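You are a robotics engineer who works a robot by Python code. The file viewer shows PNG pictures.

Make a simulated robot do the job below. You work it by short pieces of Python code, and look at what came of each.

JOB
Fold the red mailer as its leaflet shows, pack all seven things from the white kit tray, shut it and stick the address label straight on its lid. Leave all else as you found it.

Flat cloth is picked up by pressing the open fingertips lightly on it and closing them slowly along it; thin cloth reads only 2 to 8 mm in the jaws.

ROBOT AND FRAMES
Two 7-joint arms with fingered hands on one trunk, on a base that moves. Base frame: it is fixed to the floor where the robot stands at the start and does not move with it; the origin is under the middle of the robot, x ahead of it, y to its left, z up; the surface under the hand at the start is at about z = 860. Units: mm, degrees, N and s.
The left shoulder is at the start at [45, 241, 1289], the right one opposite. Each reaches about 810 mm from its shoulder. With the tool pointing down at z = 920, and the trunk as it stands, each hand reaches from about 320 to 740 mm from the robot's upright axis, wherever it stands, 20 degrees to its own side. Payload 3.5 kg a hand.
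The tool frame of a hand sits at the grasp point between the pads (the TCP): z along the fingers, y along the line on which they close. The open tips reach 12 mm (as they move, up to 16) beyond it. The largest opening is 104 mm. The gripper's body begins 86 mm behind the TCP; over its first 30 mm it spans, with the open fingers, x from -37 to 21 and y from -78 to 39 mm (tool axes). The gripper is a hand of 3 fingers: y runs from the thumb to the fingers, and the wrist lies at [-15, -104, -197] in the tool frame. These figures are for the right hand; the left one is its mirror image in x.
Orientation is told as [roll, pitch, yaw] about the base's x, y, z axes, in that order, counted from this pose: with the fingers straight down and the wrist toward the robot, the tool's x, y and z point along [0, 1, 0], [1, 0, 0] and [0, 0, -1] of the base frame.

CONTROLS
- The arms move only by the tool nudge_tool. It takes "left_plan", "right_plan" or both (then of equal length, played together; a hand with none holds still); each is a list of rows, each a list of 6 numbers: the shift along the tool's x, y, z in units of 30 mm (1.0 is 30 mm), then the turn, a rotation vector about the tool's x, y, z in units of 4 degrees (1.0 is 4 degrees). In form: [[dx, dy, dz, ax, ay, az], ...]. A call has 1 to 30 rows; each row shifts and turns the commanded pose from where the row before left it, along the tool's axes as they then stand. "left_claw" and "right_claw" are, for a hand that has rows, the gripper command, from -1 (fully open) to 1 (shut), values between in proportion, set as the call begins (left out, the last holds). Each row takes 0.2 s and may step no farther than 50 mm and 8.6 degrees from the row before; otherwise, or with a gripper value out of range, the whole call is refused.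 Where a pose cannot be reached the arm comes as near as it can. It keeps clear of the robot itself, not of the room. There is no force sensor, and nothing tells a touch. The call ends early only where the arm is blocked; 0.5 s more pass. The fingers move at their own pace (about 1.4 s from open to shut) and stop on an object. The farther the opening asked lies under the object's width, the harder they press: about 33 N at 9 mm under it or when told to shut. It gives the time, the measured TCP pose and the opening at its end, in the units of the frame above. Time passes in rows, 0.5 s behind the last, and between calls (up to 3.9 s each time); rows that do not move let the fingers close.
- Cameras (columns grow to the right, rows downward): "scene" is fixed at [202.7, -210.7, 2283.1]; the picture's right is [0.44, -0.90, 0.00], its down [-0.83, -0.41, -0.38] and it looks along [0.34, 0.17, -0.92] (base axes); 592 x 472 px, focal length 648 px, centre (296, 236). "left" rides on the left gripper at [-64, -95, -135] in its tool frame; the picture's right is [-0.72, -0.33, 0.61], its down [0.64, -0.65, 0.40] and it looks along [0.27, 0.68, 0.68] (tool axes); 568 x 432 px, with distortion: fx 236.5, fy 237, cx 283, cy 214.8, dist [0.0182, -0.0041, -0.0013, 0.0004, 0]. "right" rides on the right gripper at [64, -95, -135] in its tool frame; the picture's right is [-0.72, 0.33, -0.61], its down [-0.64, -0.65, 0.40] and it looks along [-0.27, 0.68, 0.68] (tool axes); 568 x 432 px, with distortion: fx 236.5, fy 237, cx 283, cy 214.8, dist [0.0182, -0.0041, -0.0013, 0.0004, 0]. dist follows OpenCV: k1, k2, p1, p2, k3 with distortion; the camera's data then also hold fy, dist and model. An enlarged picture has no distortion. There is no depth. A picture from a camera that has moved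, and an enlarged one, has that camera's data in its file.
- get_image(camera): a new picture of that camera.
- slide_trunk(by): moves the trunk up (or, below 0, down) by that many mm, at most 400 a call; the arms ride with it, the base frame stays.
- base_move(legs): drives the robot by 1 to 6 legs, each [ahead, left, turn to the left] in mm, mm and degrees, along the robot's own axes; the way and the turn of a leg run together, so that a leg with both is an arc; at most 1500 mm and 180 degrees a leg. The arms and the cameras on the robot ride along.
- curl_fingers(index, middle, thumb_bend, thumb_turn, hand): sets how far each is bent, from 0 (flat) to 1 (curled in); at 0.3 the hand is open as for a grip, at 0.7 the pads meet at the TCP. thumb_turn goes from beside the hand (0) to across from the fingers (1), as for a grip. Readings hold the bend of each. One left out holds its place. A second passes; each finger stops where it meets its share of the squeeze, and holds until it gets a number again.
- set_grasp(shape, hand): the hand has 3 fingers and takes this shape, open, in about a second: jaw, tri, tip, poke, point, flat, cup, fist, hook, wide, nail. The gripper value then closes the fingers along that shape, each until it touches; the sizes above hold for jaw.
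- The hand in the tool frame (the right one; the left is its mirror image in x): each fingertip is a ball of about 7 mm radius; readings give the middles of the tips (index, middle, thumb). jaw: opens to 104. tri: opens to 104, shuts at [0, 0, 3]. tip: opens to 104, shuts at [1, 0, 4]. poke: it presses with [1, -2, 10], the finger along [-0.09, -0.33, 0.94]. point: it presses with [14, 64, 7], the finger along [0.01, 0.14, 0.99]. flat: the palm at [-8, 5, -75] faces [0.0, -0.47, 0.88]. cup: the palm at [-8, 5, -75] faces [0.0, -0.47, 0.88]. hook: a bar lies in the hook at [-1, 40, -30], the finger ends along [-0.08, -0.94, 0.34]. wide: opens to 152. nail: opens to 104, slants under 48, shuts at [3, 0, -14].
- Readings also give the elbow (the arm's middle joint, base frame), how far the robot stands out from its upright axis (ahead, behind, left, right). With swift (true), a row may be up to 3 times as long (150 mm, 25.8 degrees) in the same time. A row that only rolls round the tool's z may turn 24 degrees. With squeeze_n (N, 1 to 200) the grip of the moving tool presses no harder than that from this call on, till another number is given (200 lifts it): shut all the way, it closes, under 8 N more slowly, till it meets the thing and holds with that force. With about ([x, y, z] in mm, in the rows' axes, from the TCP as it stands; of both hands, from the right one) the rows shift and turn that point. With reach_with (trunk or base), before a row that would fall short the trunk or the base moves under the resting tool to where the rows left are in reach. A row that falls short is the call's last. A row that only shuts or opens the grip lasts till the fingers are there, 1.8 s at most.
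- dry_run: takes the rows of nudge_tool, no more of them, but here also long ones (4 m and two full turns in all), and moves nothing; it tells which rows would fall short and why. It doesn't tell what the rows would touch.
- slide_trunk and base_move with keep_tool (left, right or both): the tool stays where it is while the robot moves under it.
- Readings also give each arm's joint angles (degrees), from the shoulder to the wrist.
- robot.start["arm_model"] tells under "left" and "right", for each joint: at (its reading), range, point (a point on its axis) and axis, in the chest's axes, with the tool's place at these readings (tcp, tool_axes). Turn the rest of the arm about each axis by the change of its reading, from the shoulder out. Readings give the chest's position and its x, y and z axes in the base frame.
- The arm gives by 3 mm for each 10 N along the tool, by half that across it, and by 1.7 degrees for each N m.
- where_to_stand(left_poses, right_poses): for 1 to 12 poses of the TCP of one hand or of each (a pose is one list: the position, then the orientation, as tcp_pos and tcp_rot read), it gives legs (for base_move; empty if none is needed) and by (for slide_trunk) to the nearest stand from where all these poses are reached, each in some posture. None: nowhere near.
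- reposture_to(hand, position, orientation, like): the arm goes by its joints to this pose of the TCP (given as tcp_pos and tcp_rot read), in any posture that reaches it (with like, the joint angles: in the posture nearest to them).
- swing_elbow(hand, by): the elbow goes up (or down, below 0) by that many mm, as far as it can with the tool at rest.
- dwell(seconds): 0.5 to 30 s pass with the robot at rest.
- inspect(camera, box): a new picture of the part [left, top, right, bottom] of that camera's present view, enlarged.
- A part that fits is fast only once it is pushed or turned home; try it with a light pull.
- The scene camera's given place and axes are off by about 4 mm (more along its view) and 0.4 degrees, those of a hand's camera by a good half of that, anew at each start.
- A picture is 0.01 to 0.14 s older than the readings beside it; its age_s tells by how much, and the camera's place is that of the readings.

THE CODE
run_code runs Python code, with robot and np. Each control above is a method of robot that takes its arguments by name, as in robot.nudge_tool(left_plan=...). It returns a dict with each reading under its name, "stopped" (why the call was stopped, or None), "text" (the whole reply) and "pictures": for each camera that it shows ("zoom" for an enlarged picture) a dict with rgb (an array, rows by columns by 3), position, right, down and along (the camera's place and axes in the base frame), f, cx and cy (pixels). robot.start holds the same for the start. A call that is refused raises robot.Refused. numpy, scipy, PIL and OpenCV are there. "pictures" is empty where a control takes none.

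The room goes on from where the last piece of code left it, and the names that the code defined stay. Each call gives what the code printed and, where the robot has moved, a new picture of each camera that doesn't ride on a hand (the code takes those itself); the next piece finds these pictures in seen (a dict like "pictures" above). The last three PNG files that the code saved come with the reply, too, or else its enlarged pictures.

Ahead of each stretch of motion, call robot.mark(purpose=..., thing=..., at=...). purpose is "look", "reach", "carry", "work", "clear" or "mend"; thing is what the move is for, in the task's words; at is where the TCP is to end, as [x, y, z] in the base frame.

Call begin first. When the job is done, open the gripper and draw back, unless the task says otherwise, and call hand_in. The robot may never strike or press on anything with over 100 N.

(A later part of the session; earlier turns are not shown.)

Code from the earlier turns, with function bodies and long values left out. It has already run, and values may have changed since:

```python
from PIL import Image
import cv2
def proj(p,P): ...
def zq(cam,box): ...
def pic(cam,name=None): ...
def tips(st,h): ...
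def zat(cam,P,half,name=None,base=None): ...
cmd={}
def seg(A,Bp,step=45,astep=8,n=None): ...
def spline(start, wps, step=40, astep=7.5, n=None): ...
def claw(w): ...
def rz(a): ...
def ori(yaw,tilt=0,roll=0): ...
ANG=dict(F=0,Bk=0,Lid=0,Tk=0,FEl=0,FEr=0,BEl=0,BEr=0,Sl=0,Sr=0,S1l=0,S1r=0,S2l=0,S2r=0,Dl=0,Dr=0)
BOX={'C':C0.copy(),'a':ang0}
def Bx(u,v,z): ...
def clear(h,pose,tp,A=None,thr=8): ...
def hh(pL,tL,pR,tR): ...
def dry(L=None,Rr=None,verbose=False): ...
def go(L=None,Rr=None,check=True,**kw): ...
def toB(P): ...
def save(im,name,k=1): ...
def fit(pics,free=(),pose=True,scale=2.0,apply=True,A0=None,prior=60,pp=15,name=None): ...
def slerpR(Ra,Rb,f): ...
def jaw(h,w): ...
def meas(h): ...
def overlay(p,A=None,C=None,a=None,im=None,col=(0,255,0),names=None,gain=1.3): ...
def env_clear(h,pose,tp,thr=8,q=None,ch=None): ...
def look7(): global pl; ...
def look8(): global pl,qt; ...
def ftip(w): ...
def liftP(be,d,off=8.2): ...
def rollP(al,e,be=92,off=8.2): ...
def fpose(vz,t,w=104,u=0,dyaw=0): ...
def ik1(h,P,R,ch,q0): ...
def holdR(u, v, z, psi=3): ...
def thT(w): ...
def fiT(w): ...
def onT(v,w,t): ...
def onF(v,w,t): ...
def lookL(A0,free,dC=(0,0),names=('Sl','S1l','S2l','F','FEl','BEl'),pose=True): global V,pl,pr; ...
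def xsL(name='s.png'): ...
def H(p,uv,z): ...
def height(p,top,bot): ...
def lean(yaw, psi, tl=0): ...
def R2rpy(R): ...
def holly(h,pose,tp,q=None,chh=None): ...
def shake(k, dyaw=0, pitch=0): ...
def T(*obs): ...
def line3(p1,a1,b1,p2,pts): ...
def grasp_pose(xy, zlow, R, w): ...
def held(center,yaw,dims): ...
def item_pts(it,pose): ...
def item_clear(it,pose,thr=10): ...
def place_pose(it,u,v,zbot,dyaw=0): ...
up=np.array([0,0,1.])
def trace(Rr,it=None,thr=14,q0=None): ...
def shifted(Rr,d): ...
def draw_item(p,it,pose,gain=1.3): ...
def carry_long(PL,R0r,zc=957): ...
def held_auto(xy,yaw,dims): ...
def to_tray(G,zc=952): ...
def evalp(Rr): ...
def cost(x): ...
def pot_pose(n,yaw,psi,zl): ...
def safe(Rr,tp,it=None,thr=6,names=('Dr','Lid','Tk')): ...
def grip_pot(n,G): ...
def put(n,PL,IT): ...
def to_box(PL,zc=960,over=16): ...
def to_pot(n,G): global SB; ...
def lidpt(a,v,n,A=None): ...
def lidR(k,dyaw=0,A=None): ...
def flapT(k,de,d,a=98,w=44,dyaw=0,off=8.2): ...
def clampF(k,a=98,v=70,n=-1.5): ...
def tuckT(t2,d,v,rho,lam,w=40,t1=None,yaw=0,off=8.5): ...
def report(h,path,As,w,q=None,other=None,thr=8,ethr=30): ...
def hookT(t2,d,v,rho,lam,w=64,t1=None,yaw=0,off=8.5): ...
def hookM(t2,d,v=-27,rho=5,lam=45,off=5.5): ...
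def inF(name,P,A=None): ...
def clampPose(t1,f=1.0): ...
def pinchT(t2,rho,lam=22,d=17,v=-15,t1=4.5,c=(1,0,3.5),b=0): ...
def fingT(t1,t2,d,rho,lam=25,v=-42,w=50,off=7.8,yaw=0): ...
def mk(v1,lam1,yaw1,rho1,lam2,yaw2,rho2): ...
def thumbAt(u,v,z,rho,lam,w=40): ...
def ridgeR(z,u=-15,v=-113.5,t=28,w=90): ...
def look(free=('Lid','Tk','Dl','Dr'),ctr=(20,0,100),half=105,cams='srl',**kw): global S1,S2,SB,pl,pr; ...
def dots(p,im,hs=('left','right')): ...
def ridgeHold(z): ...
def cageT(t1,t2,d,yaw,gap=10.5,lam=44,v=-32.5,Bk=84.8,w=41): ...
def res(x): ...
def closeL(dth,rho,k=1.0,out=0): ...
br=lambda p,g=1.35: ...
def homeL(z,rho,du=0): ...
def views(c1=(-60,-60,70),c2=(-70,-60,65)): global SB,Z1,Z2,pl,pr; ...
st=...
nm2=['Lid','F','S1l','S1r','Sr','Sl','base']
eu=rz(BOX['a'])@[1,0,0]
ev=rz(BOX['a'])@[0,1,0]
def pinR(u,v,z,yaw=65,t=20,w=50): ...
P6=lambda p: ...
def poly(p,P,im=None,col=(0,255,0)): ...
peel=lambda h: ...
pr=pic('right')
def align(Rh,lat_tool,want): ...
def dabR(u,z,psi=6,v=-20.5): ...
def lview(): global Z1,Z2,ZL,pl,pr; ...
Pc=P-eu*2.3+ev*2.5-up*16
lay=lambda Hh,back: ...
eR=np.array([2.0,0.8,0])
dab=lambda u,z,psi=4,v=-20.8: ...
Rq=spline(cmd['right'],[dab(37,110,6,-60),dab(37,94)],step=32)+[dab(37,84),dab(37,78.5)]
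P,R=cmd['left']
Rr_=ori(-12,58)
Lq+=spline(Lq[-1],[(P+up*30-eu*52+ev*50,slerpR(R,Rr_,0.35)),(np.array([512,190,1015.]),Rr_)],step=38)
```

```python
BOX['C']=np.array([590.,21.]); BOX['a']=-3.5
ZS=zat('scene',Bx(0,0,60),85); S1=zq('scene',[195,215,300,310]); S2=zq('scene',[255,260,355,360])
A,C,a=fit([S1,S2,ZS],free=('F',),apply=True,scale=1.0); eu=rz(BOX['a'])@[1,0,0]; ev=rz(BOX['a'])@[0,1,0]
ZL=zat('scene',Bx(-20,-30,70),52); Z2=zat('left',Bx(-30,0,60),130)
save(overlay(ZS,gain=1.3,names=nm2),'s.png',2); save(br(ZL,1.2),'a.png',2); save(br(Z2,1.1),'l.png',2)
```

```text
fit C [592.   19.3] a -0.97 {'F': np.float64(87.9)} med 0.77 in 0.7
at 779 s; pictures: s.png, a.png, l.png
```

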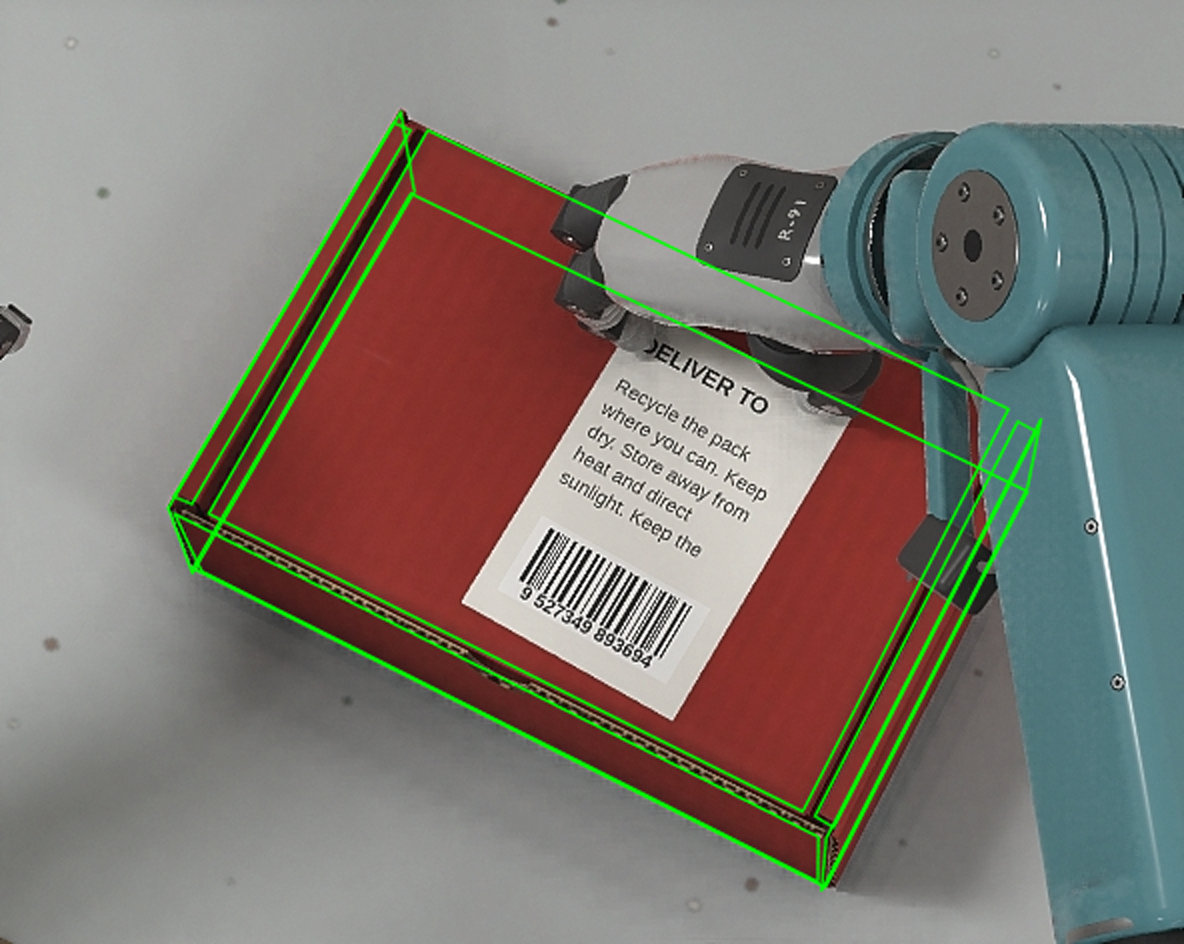

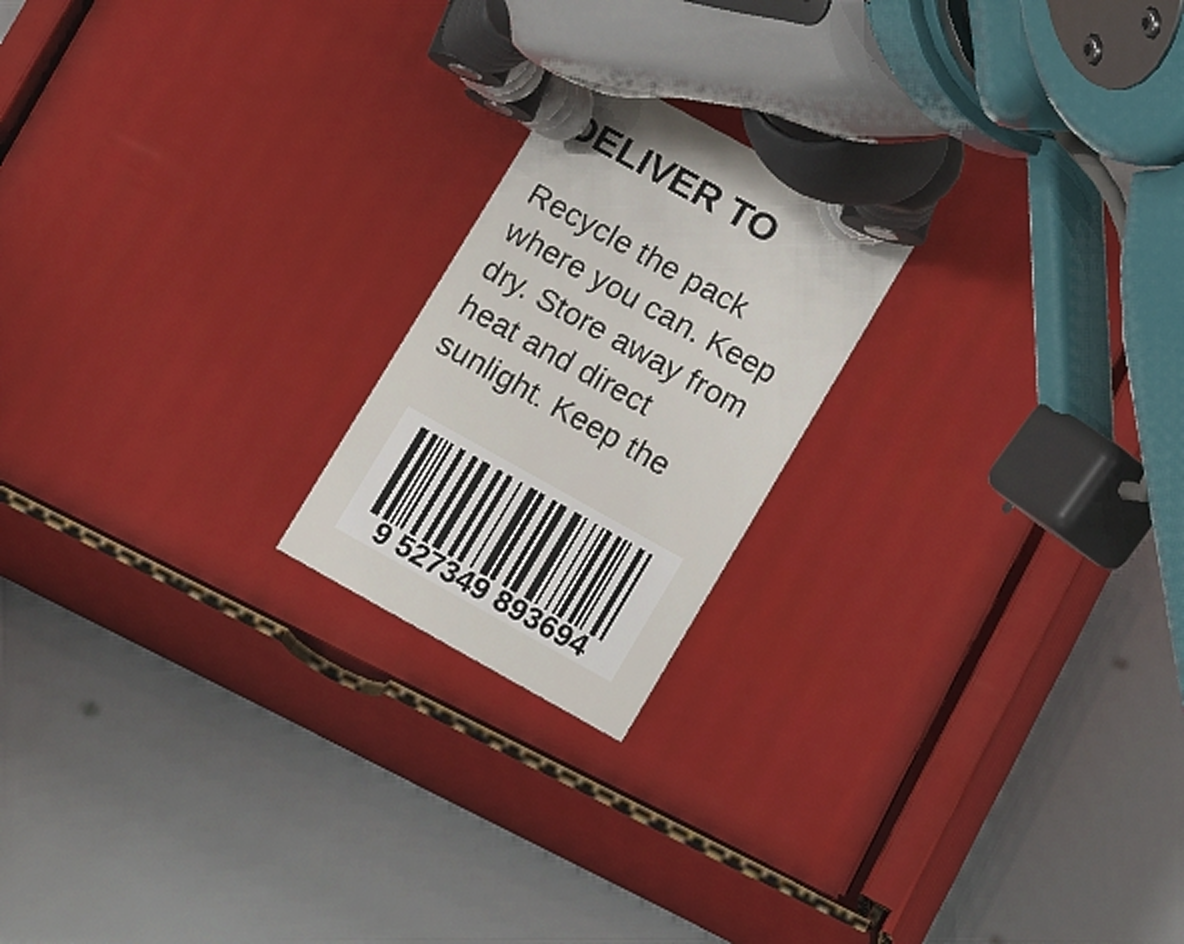

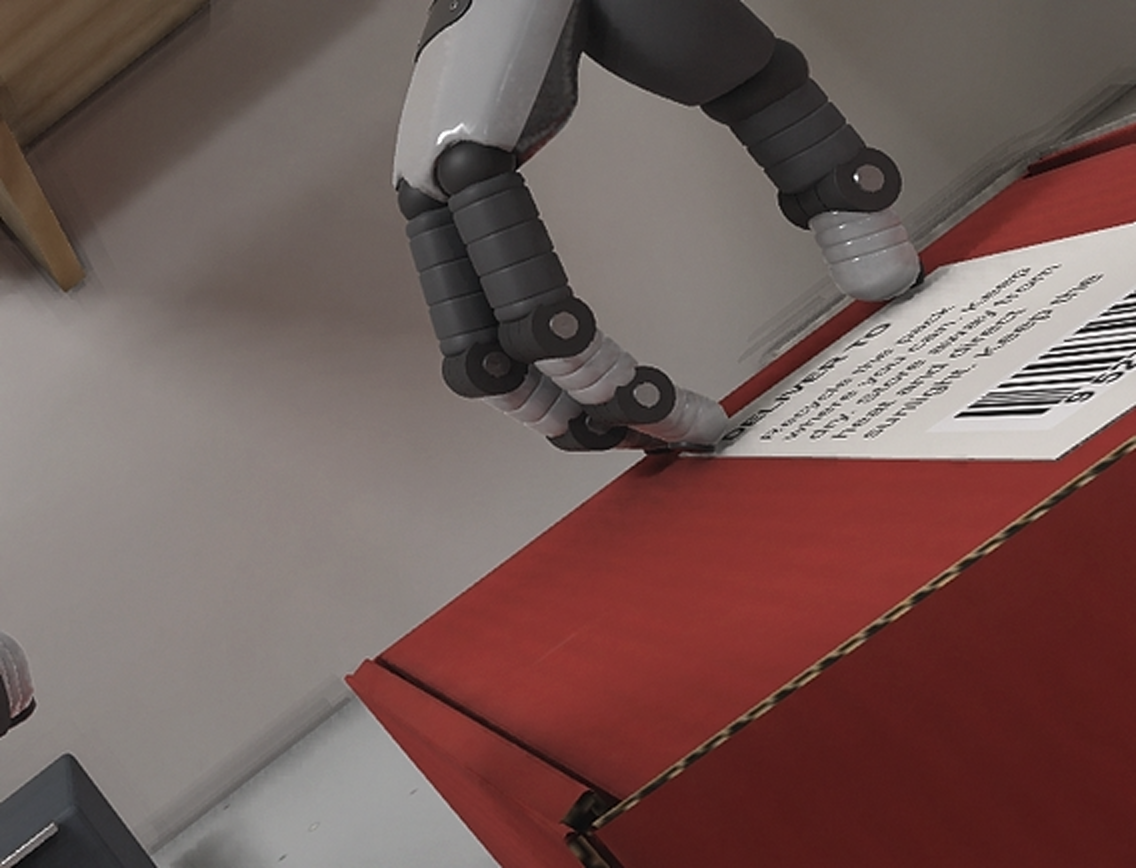

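```python
print(BOX, ANG)
print(st['text'] if 'text' in st else st)
lview()
```

```text
{'C': array([592.  ,  19.27]), 'a': np.float64(-0.9690825572726909)} {'F': np.float64(87.92890522143693), 'Bk': 90, 'Lid': 92, 'Tk': 88, 'FEl': 90, 'FEr': 90, 'BEl': 90, 'BEr': 90, 'Sl': 90, 'Sr': 90, 'S1l': 79, 'S1r': 79, 'S2l': 100.5, 'S2r': 100.5, 'Dl': 103, 'Dr': 103.5}
t: 778.7
left_tcp_pos: [513.0, 188.2, 1016.2]
left_tcp_rot: [-0.5, -57.9, -11.5]
left_grip_width: 15.4
left_shape: jaw
left_bend: [0.64, 0.64, 0.64, 1.0]
left_fingertips: [[-5.8, 15.2, 4.6], [11.2, 14.9, 2.6], [-0.3, -16.0, 3.1]]
left_joint angles: [41.3, 58.1, -89.8, 133.4, -62.4, -70.5, 104.6]
left_elbow: [240.4, 514.5, 1111.7]
right_tcp_pos: [638.3, 0.1, 943.7]
right_tcp_rot: [-3.8, 0.5, 91.4]
right_grip_width: 46.7
right_shape: jaw
right_bend: [0.52, 0.52, 0.52, 1.0]
right_fingertips: [[6.0, 30.8, 3.4], [-11.5, 30.2, 4.2], [0.2, -30.7, 2.8]]
right_joint angles: [64.8, 10.8, -51.8, 58.4, 77.2, -74.8, -60.1]
right_elbow: [403.4, -243.3, 1125.1]
left joints allow a turn about the tool's z of: [110.0, -130.0]
trunk travel left (down, up): [-355.0, 399.0]
robot x, y, heading: [78.4, 28.4, 0.2]
stands out: [613.0, 240.0, 542.0, 352.0]
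chest position: [110.5, 30.1, 1261.2]
chest axes: [[0.9962, 0.0036, -0.0867], [-0.0036, 1.0, -0.0002], [0.0867, 0.0005, 0.9962]]
at 779 s; pictures: s.png, l.png, r.png
```

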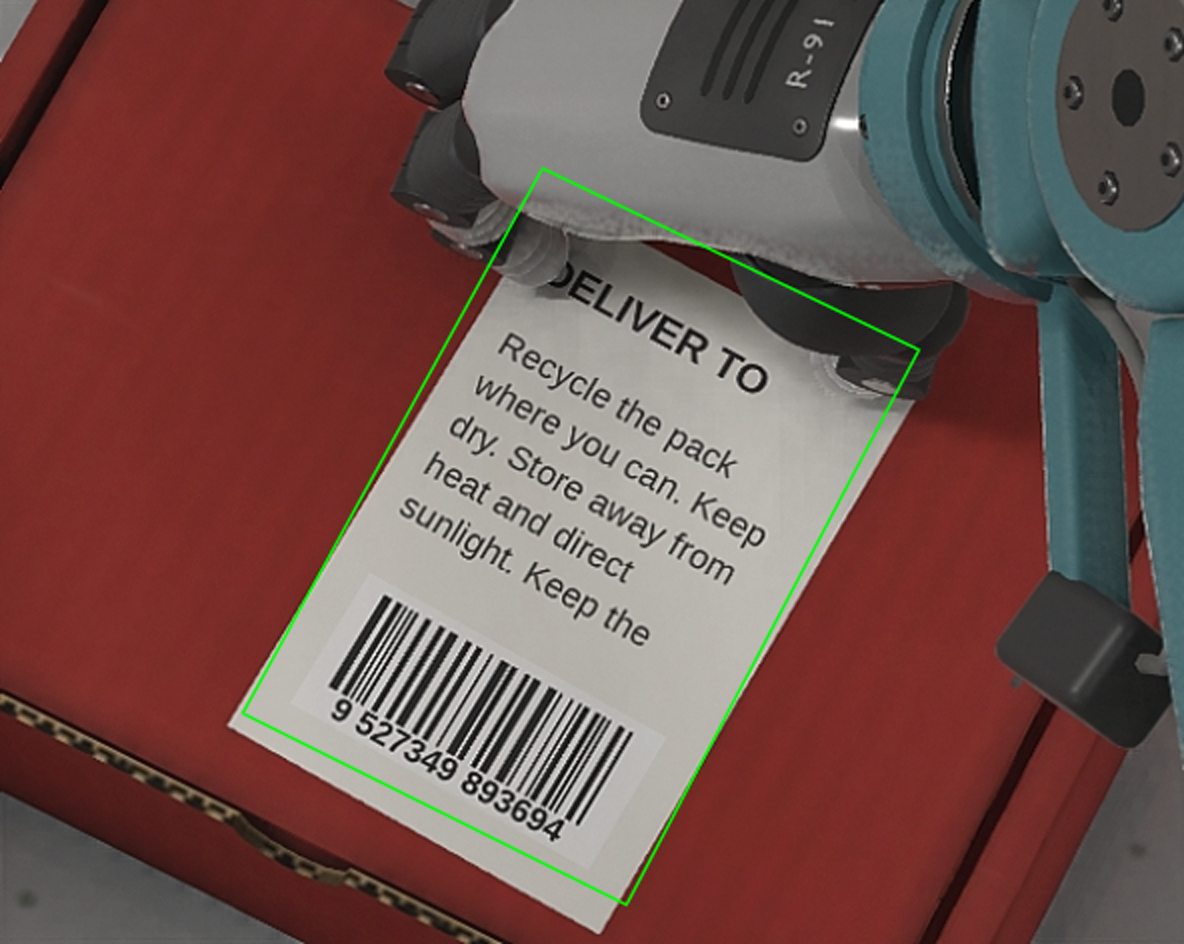

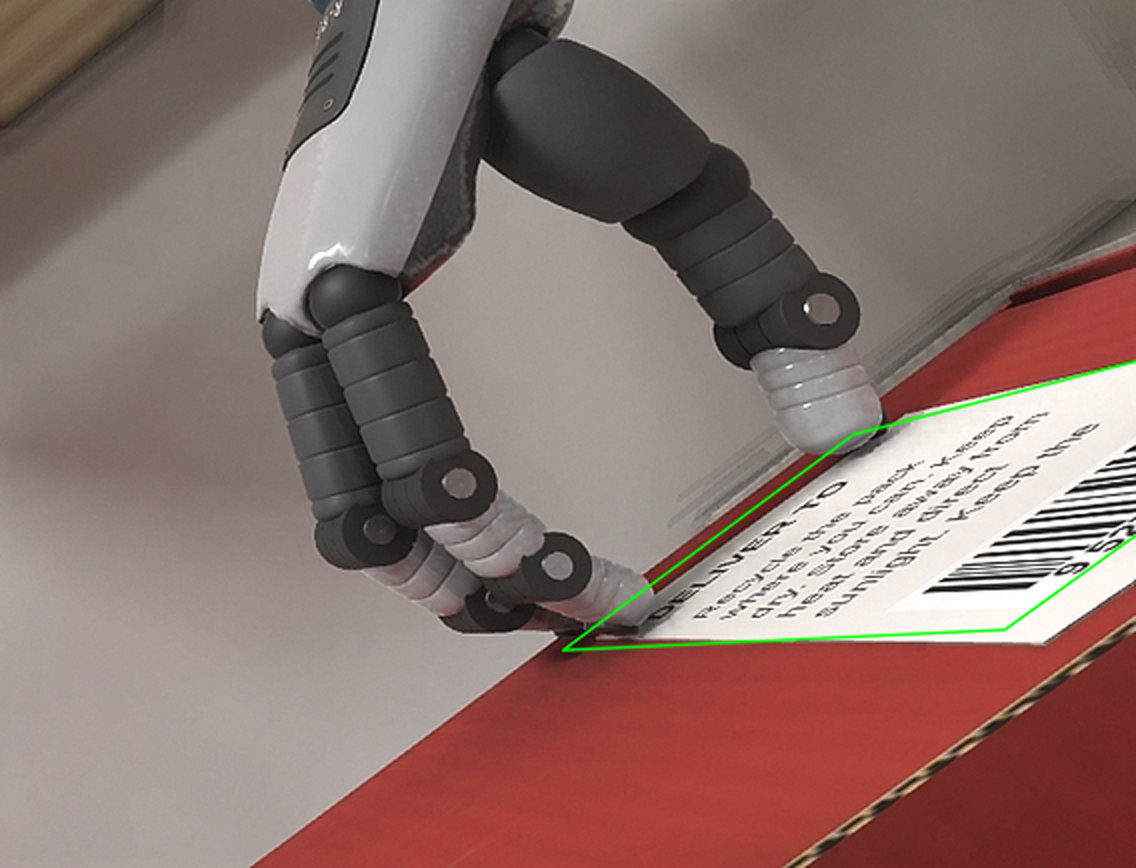

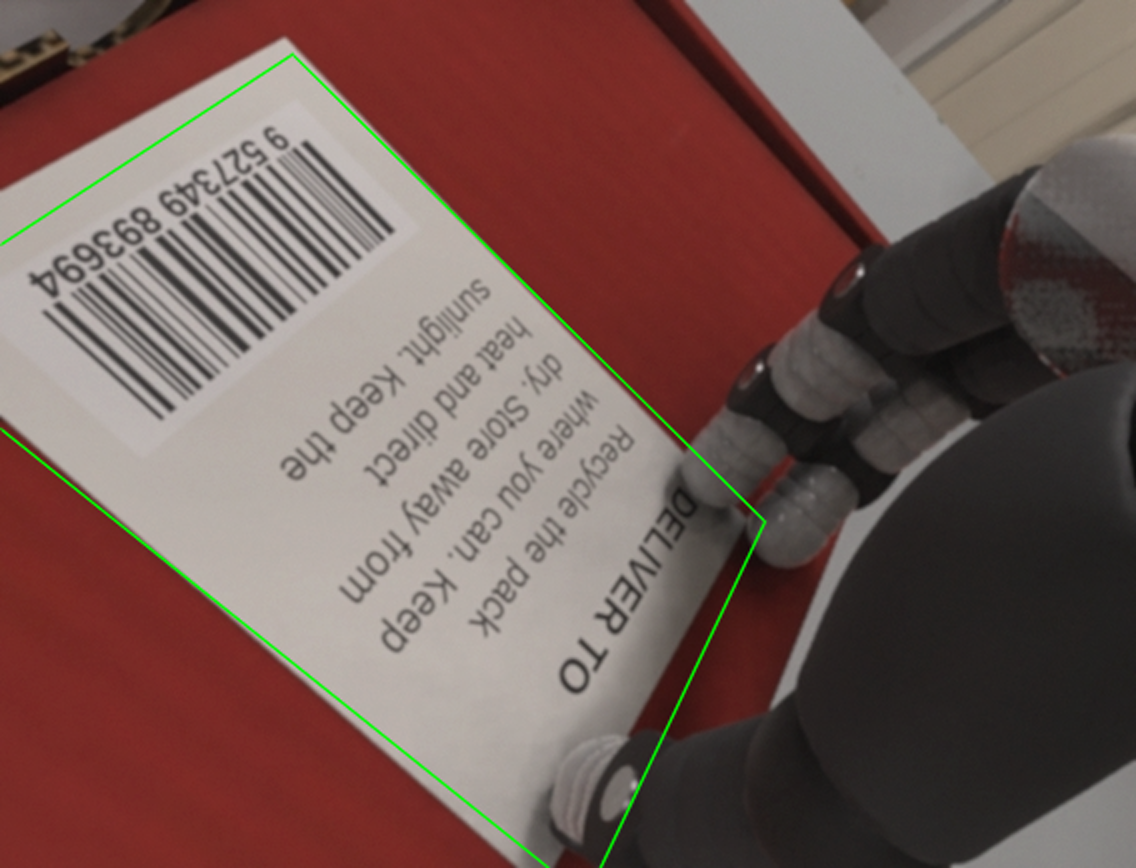

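```python
def rectify(p,z,ur=(-95,95),vr=(-135,135),k=4):
    us=np.arange(ur[1],ur[0],-1/k); vs=np.arange(vr[1],vr[0],-1/k)
    U,V=np.meshgrid(us,vs,indexing='ij')
    zz=z(U) if callable(z) else np.full_like(U,z)
    a=np.radians(BOX['a']); X=BOX['C'][0]+U*np.cos(a)-V*np.sin(a); Y=BOX['C'][1]+U*np.sin(a)+V*np.cos(a)
    uv=proj(p,np.c_[X.ravel(),Y.ravel(),860+zz.ravel()]).astype(np.float32)
    return cv2.remap(p['rgb'],uv[:,0].reshape(U.shape),uv[:,1].reshape(U.shape),cv2.INTER_CUBIC),us,vs
zl=lambda U:70.7+U*1.25/57
ZA=zq('scene',[195,225,335,360])
imA,us,vs=rectify(ZA,zl); Image.fromarray(imA).save('rectA.png')
imL,us,vs=rectify(ZL,zl); Image.fromarray(imL).save('rectL.png')
imR,us,vs=rectify(pr,zl); Image.fromarray(np.clip(imR*1.3,0,255).astype(np.uint8)).save('rectR.png')
for n,uv in dict(nl=(229,726),nr=(599,933),le=(500,280),re=(914,402),far1=(645,243),far2=(740,294)).items(): print(n,toB(H(ZL,uv,930.5)).round(1))
```

```text
nl [-60.7  18.4  70.5]
nr [-64.2 -57.   70.5]
le [35.2 14.7 70.5]
re [ 48.5 -62.3  70.5]
far1 [53.5 -5.4 70.5]
far2 [ 52.6 -25.1  70.5]
at 779 s; pictures: rectA.png, rectL.png, rectR.png
```

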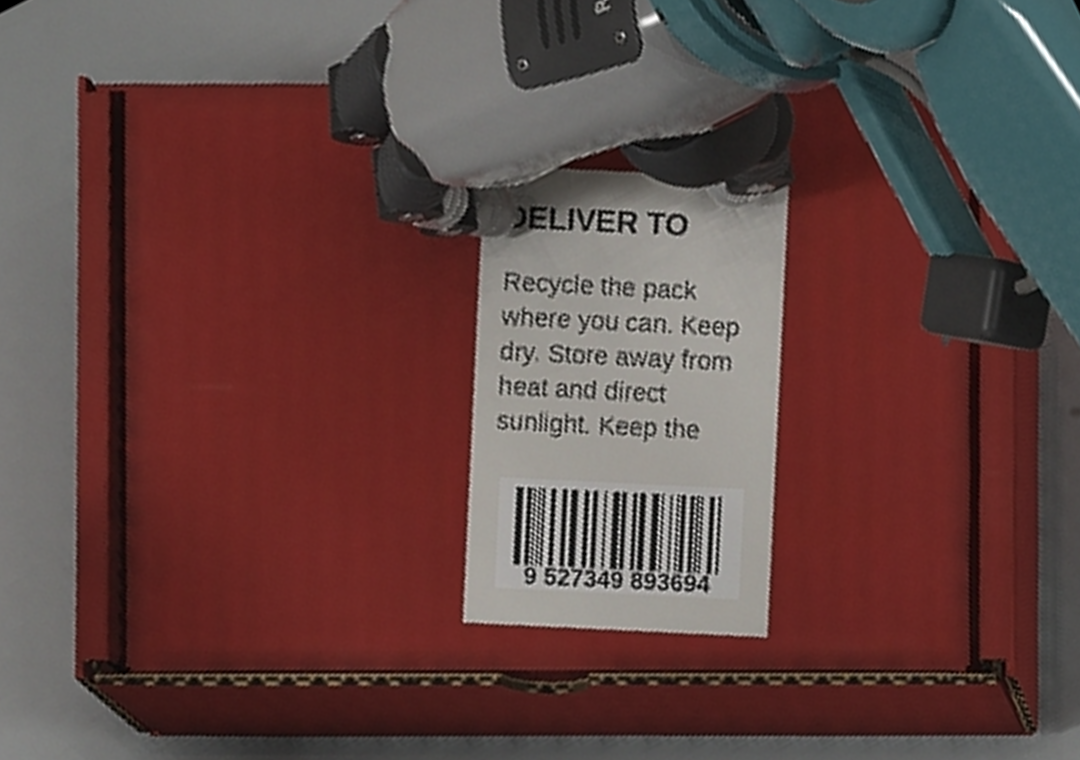

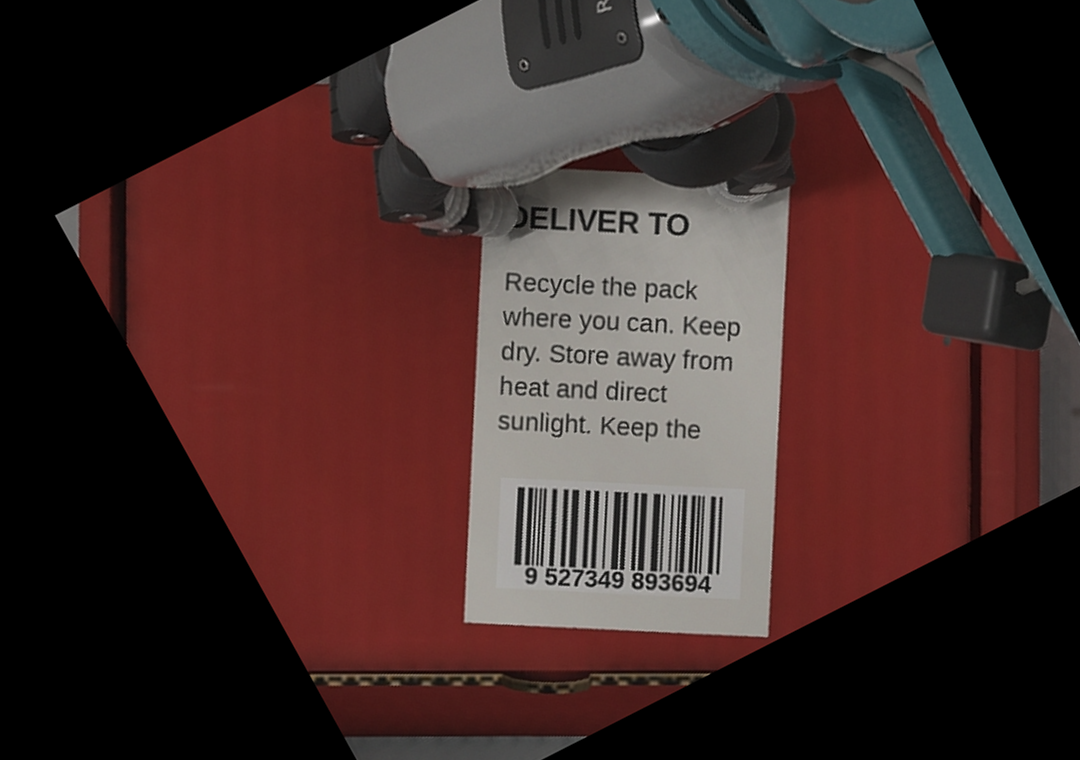

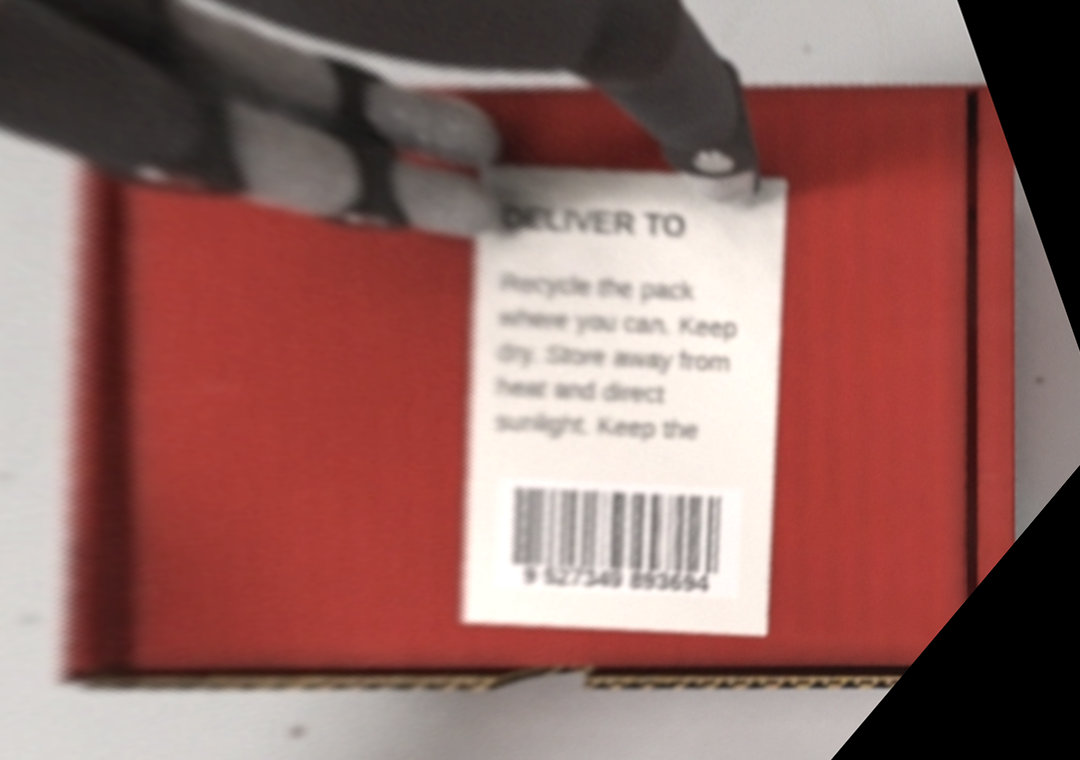

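```python
print('eR',eR)
print(toB(cmd['right'][0]), toB(st['right_tcp_pos']), [toB(t).round(1) for t in tips(st,'right')], [toB(t+eR).round(1) for t in tips(st,'right')])
# precise edge angles
def edge_fit(im,p0,p1,half=10,chan=1):
    p0=np.array(p0,float);p1=np.array(p1,float); d=(p1-p0)/np.linalg.norm(p1-p0); n=np.array([-d[1],d[0]])
    g=cv2.GaussianBlur(im[...,chan].astype(np.float32),(0,0),1.5); pts=[]
    for t in np.linspace(0,1,60):
        c=p0+(p1-p0)*t; s=np.arange(-half,half+.01,.25); xy=c+s[:,None]*n
        pr_=cv2.remap(g,xy[:,0].astype(np.float32)[None],xy[:,1].astype(np.float32)[None],cv2.INTER_LINEAR)[0]
        gr=np.abs(np.gradient(pr_)); gr=np.where(gr>0.5*gr.max(),gr,0); pts.append(c+n*(gr*s).sum()/gr.sum())
    pts=np.array(pts); m=pts.mean(0); v=np.linalg.svd(pts-m)[2][0]; v=v*np.sign(v@d)
    a=-np.degrees(np.arctan2(v[1],v[0])); return round((a+45)%90-45,2), m.round(1)
for nm,im in (('A',imA),('L',imL)):
    print(nm,'near',edge_fit(im,(475,623),(755,636)),'left',edge_fit(im,(480,260),(464,610)),'right',edge_fit(im,(788,215),(768,625)))
print('box left',edge_fit(imA,(79,100),(77,660),6),'box back',edge_fit(imA,(110,86),(320,85),6),'front foot',edge_fit(imA,(170,735),(1000,736),6))
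print('lid left',edge_fit(imA,(126,110),(126,650),5,0),'lid right',edge_fit(imA,(970,360),(970,650),4,0))
```

```text
eR [2.  0.8 0. ]
[ 45.5  -21.53  78.5 ] [ 46.62 -18.38  83.7 ] [array([39.6, 12.1, 79.6]), array([57.1, 12.2, 80. ]), array([ 47.9, -49.1,  81.2])] [array([41.6, 13. , 79.6]), array([59.1, 13.1, 80. ]), array([ 49.9, -48.2,  81.2])]
A near (np.float64(-2.8), array([615. , 629.5])) left (np.float64(-2.7), array([471., 435.])) right (np.float64(-2.72), array([777.3, 420. ]))
L near (np.float64(-2.75), array([615. , 629.5])) left (np.float64(-2.72), array([472.3, 435. ])) right (np.float64(-2.76), array([778.2, 420. ]))
box left (np.float64(-0.3), array([ 76.8, 380. ])) box back (np.float64(0.0), array([215. ,  83.4])) front foot (np.float64(0.06), array([585. , 735.6]))
lid left (np.float64(0.2), array([125.4, 380. ])) lid right (np.float64(-0.02), array([968.6, 505. ]))
at 779 s; pictures: none, as the robot has not moved
```

```python
def dabY(u,v,z,dy=0,psi=3):
    P,R=holdR(u,v,z,psi); return (P-eR, rz(dy)@R)
c0=cmd['right']
w1=(c0[0]+np.array([0,1.5,13]),c0[1])
path=[(c0[0]+np.array([0,1,6]),c0[1])]+spline((c0[0]+np.array([0,1,6]),c0[1]),[w1,dabY(20,-22,97,-1),dabY(-6,-22,92,-2.75),dabY(-7,-22,86,-2.75)],step=16)
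path+=[dabY(-7,-22,83,-2.75),dabY(-7,-22,81.3,-2.75),dabY(-7,-22,81.3,-2.75)]
path+=seg(path[-1],dabY(-1.2,-20.4,81.3,0.3),n=5)
for p in path: print(toB(p[0]).round(1))
print(dry(None,path,verbose=True))
```

```text
[ 45.5 -20.5  84.5]
[ 42.9 -20.4  93.7]
[ 27.5 -22.2  96.5]
[ 12.  -22.9  96.8]
[ -3.5 -22.9  94.4]
[ -9.  -22.8  86. ]
[ -9.  -22.8  83. ]
[ -9.  -22.8  81.3]
[ -9.  -22.8  81.3]
[ -7.8 -22.5  81.3]
[ -6.7 -22.2  81.3]
[ -5.5 -21.9  81.3]
[ -4.3 -21.6  81.3]
[ -3.2 -21.2  81.3]
DRY: every row is in reach
right fingertips at the last pose, as now bent (base frame): [[584.0, 30.0, 937.0], [601.0, 29.0, 937.0], [589.0, -32.0, 938.0]]
True
at 779 s; pictures: scene
```

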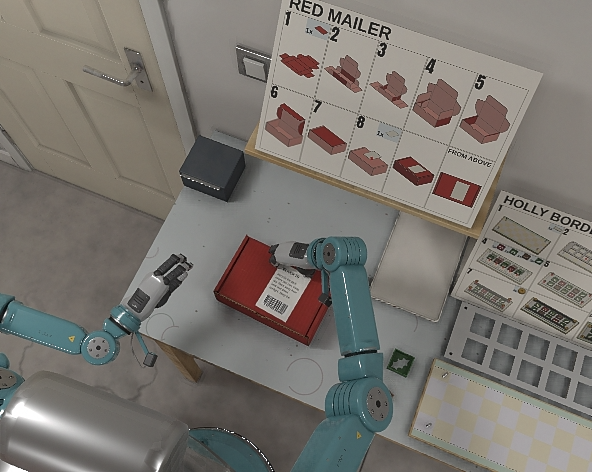

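```python
robot.mark(purpose='reach',thing='address label',at=[float(x) for x in path[8][0]])
go(None,path[:9])
Zt=zat('scene',Bx(5,-20,85),70); prt=pic('right'); plt_=pic('left')
a1,_,_=rectify(Zt,zl); a2,_,_=rectify(prt,zl)
print([toB(t+eR).round(1) for t in tips(st,'right')])
save(np.vstack([a1,np.clip(a2*1.2,0,255).astype(np.uint8)]),'rect.png'); q=zat('left',Bx(-5,-20,90),100,base=plt_); save(br(q,1.3),'l.png',2)
```

```text
t 780.9 stopped: None
right [583.6, -1.2, 942.1] [-3.1, 0.4, 86.5] err [1.  2.2 0.8] [ 0.2 -0.1  0.3] w 45.4 jaw [0.53, 0.52, 0.52, 1.0] 
   tips [[6.8, 29.0, 3.0], [-11.5, 30.2, 4.2], [0.2, -30.7, 2.8]] q [57.9, 19.7, -54.1, 81.7, 73.1, -72.7, -42.0] elb [375.2, -290.7, 1098.5]
[array([-11.4,   9.5,  78.5]), array([ 7. ,  9.9, 78.3]), array([ -7.5, -50.5,  79.5])]
at 781 s; pictures: scene, rect.png, l.png
```

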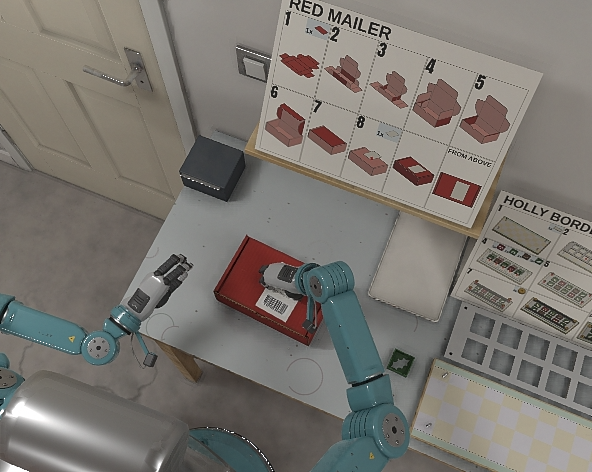

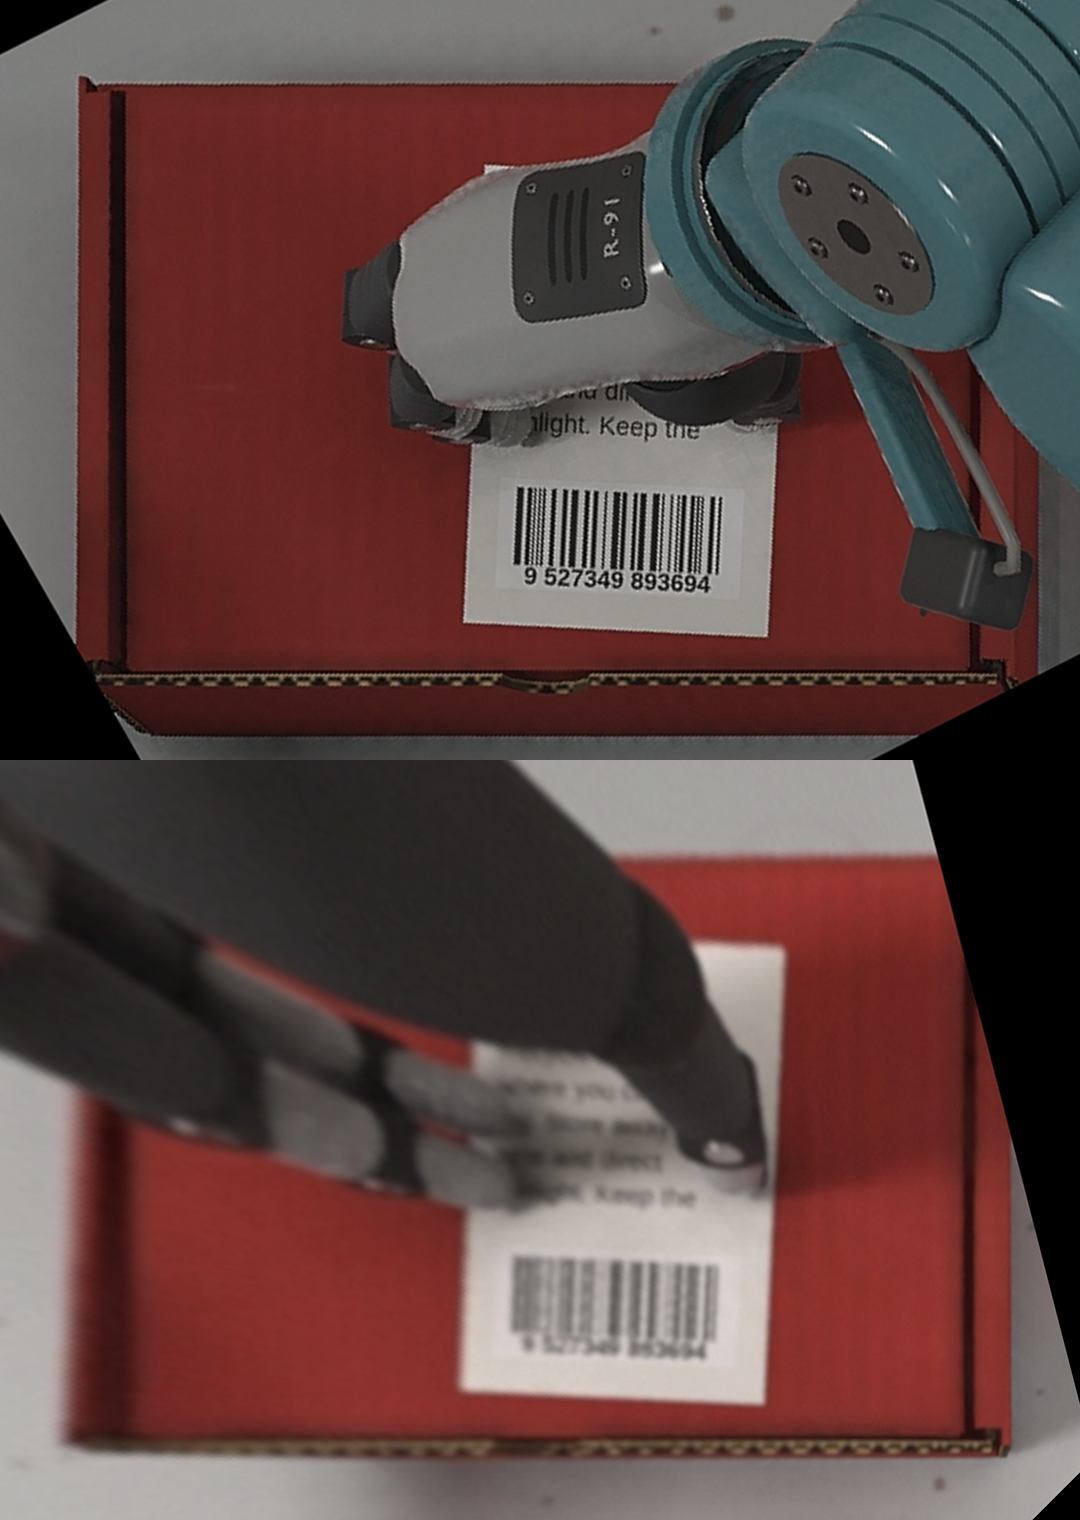

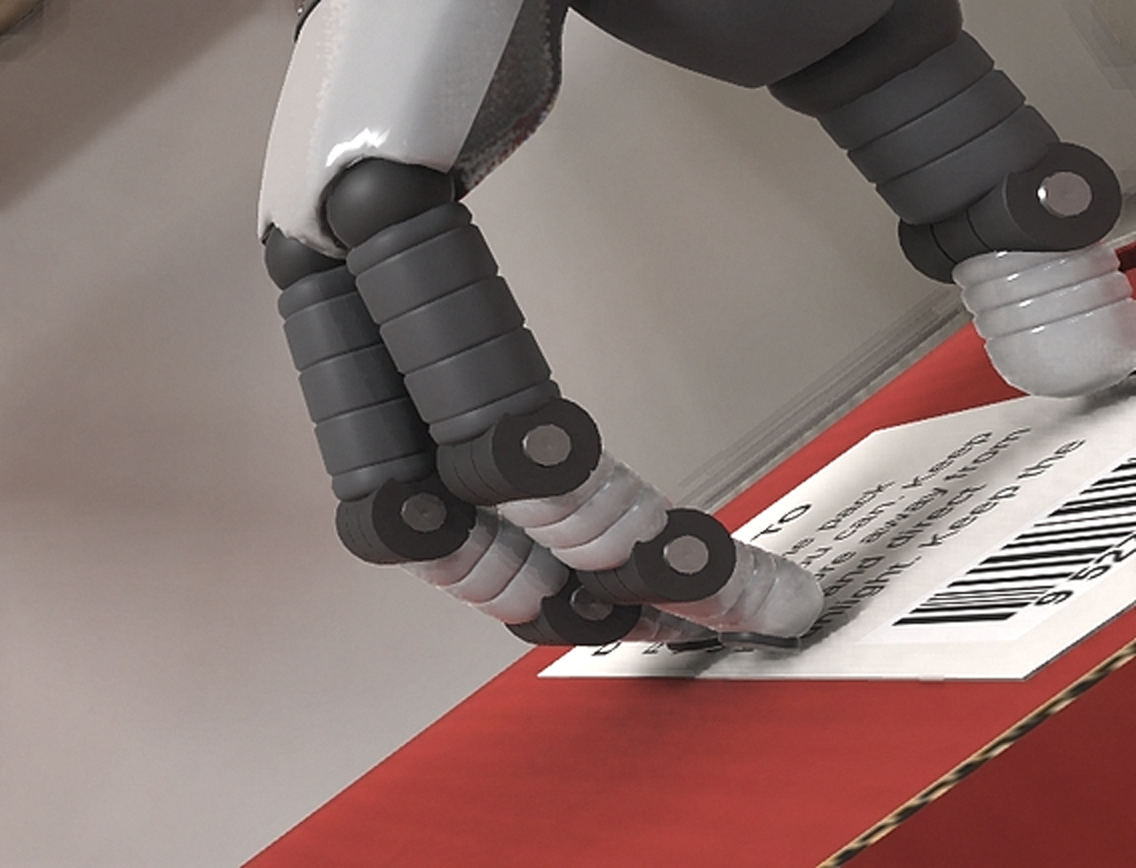

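```python
pp=seg(cmd['right'],dabY(-6.5,-22,80.3,-2.75),n=1); pp+=seg(pp[-1],dabY(-0.7,-20.4,80.3,0.5),n=5)
robot.mark(purpose='work',thing='address label',at=[float(x) for x in pp[-1][0]])
go(None,pp)
def lcheck():
    global Zt,prt,plt_,a1,a2
    Zt=zat('scene',Bx(5,-20,85),70); prt=pic('right'); plt_=pic('left')
    a1,_,_=rectify(Zt,zl); a2,_,_=rectify(prt,zl)
    print([toB(t+eR).round(1) for t in tips(st,'right')])
    save(np.vstack([a1,np.clip(a2*1.2,0,255).astype(np.uint8)]),'rect.png'); q=zat('left',Bx(-5,-25,85),110,base=plt_); save(br(q,1.3),'l.png',2)
lcheck()
print('near',edge_fit(a1,(475,618),(755,626),25),'box left',edge_fit(a1,(79,100),(77,480),12),'box back',edge_fit(a1,(110,80),(620,80),22),'foot',edge_fit(a1,(200,728),(850,728),18))
```

```text
t 782.4 stopped: None
right [588.3, -0.9, 943.0] [-2.9, 0.5, 89.4] err [-0.7  1.   2.7] [ 0.1  0.1 -0.1] w 46.3 jaw [0.52, 0.52, 0.52, 1.0] 
   tips [[5.9, 29.7, 3.7], [-11.5, 30.2, 4.2], [0.2, -30.7, 2.8]] q [59.2, 18.2, -54.1, 77.8, 75.1, -73.8, -46.7] elb [381.8, -283.1, 1103.5]
[array([-7.3, 10.2, 78.7]), array([10.1, 10.8, 79.1]), array([ -1.2, -50.1,  80.5])]
near (np.float64(-2.8), array([614.8, 629.5])) box left (np.float64(-0.26), array([ 77.6, 290. ])) box back (np.float64(0.09), array([365. ,  83.2])) foot (np.float64(0.07), array([525. , 735.8]))
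at 782 s; pictures: scene, rect.png, l.png
```

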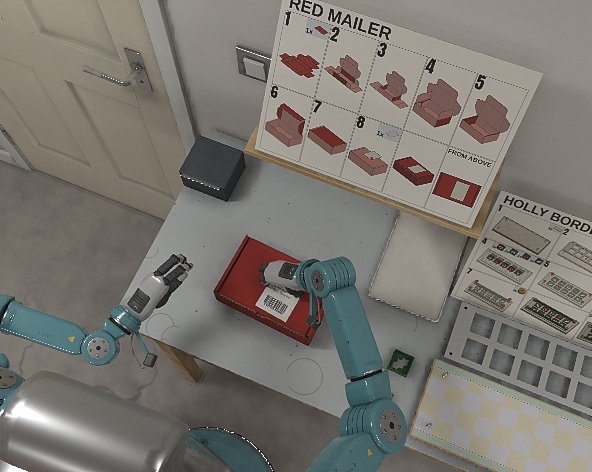

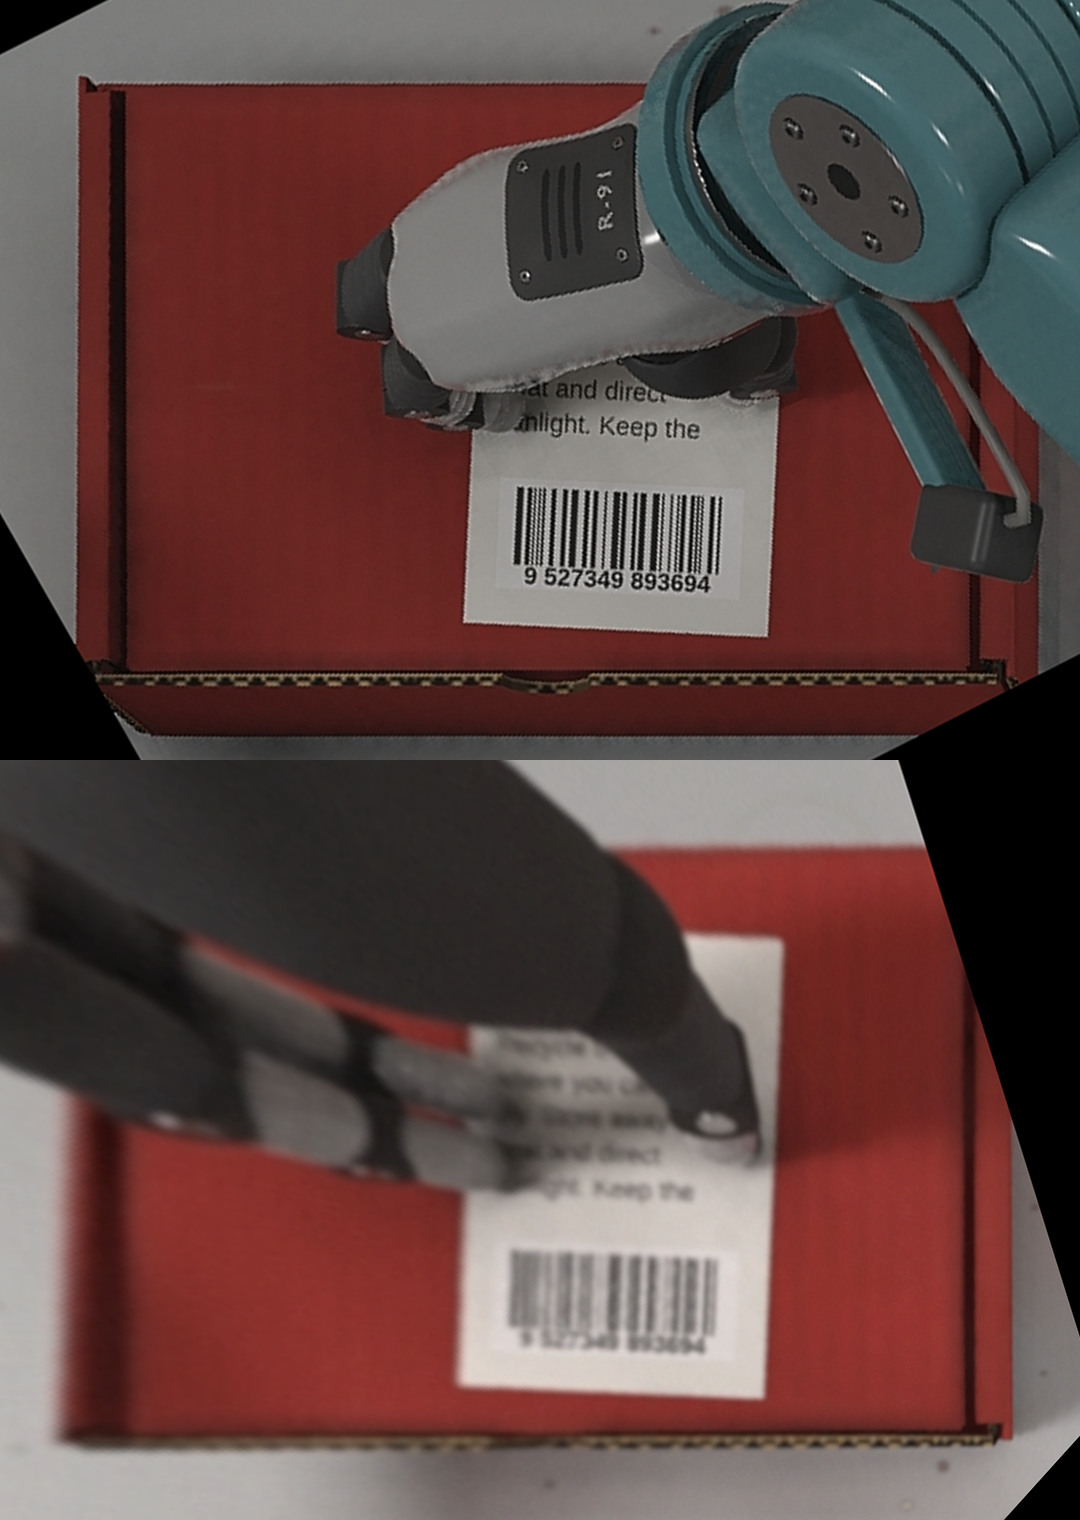

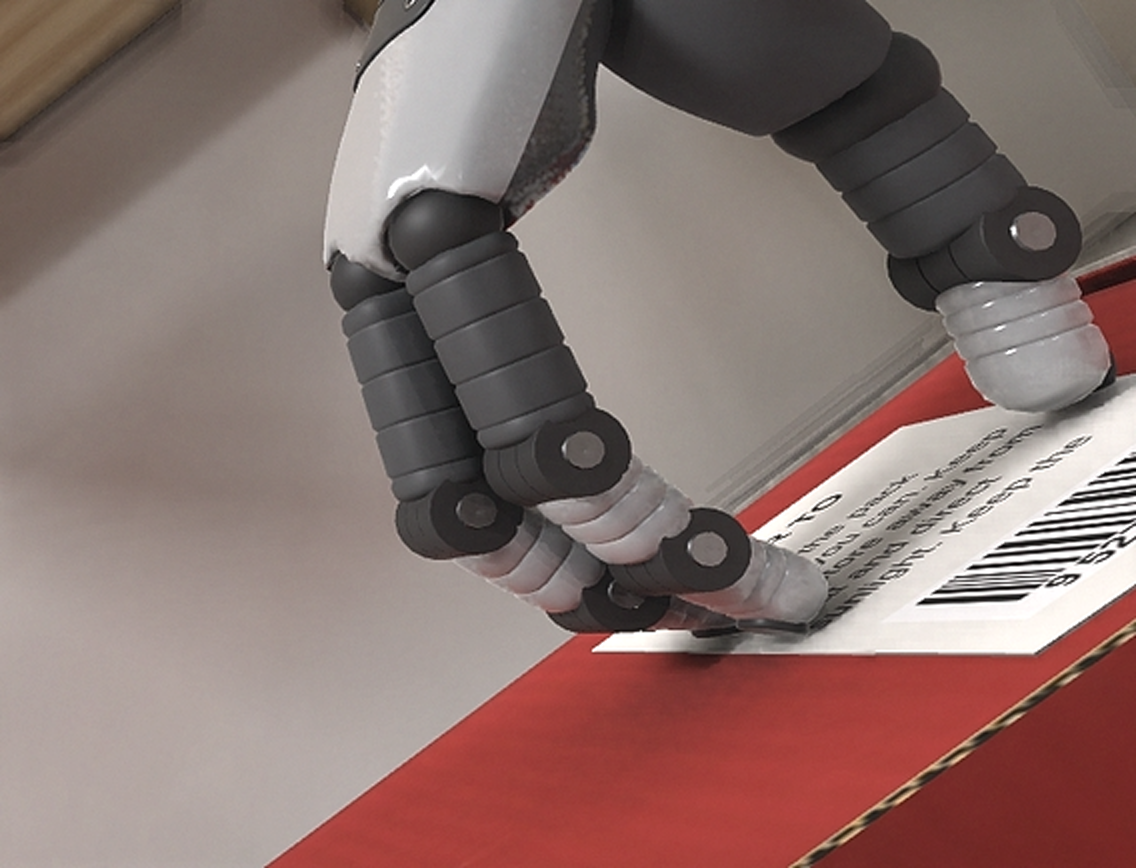

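```python
def rub(u,d=4.4): return dabY(u,-22.8-(u+5.3)*np.tan(np.radians(2.75)),82.8+u*1.25/57-d,0.5)
pp=seg(cmd['right'],rub(0),n=2); pp+=seg(pp[-1],rub(35),n=4)
robot.mark(purpose='work',thing='address label',at=[float(x) for x in pp[-1][0]])
go(None,pp); lcheck()
print('near',edge_fit(a1,(475,618),(755,626),25),'box left',edge_fit(a1,(79,100),(77,480),12),'foot',edge_fit(a1,(200,728),(850,728),18))
```

```text
t 784.0 stopped: None
right [623.7, -4.8, 942.9] [-2.9, 0.2, 89.6] err [-0.9  2.1  3.7] [0.4 0.1 0.1] w 45.7 jaw [0.52, 0.52, 0.52, 1.0] 
   tips [[5.9, 29.7, 3.7], [-11.5, 30.2, 4.2], [0.2, -30.7, 2.8]] q [63.0, 13.8, -52.9, 64.6, 77.4, -74.2, -55.0] elb [396.4, -260.4, 1118.8]
[array([28.1,  6.9, 78.8]), array([45.5,  7.6, 79.2]), array([ 34.3, -53.4,  80.2])]
near (np.float64(-0.91), array([615.6, 599.5])) box left (np.float64(-0.25), array([ 77.5, 290. ])) foot (np.float64(0.06), array([525. , 735.8]))
at 784 s; pictures: scene, rect.png, l.png
```

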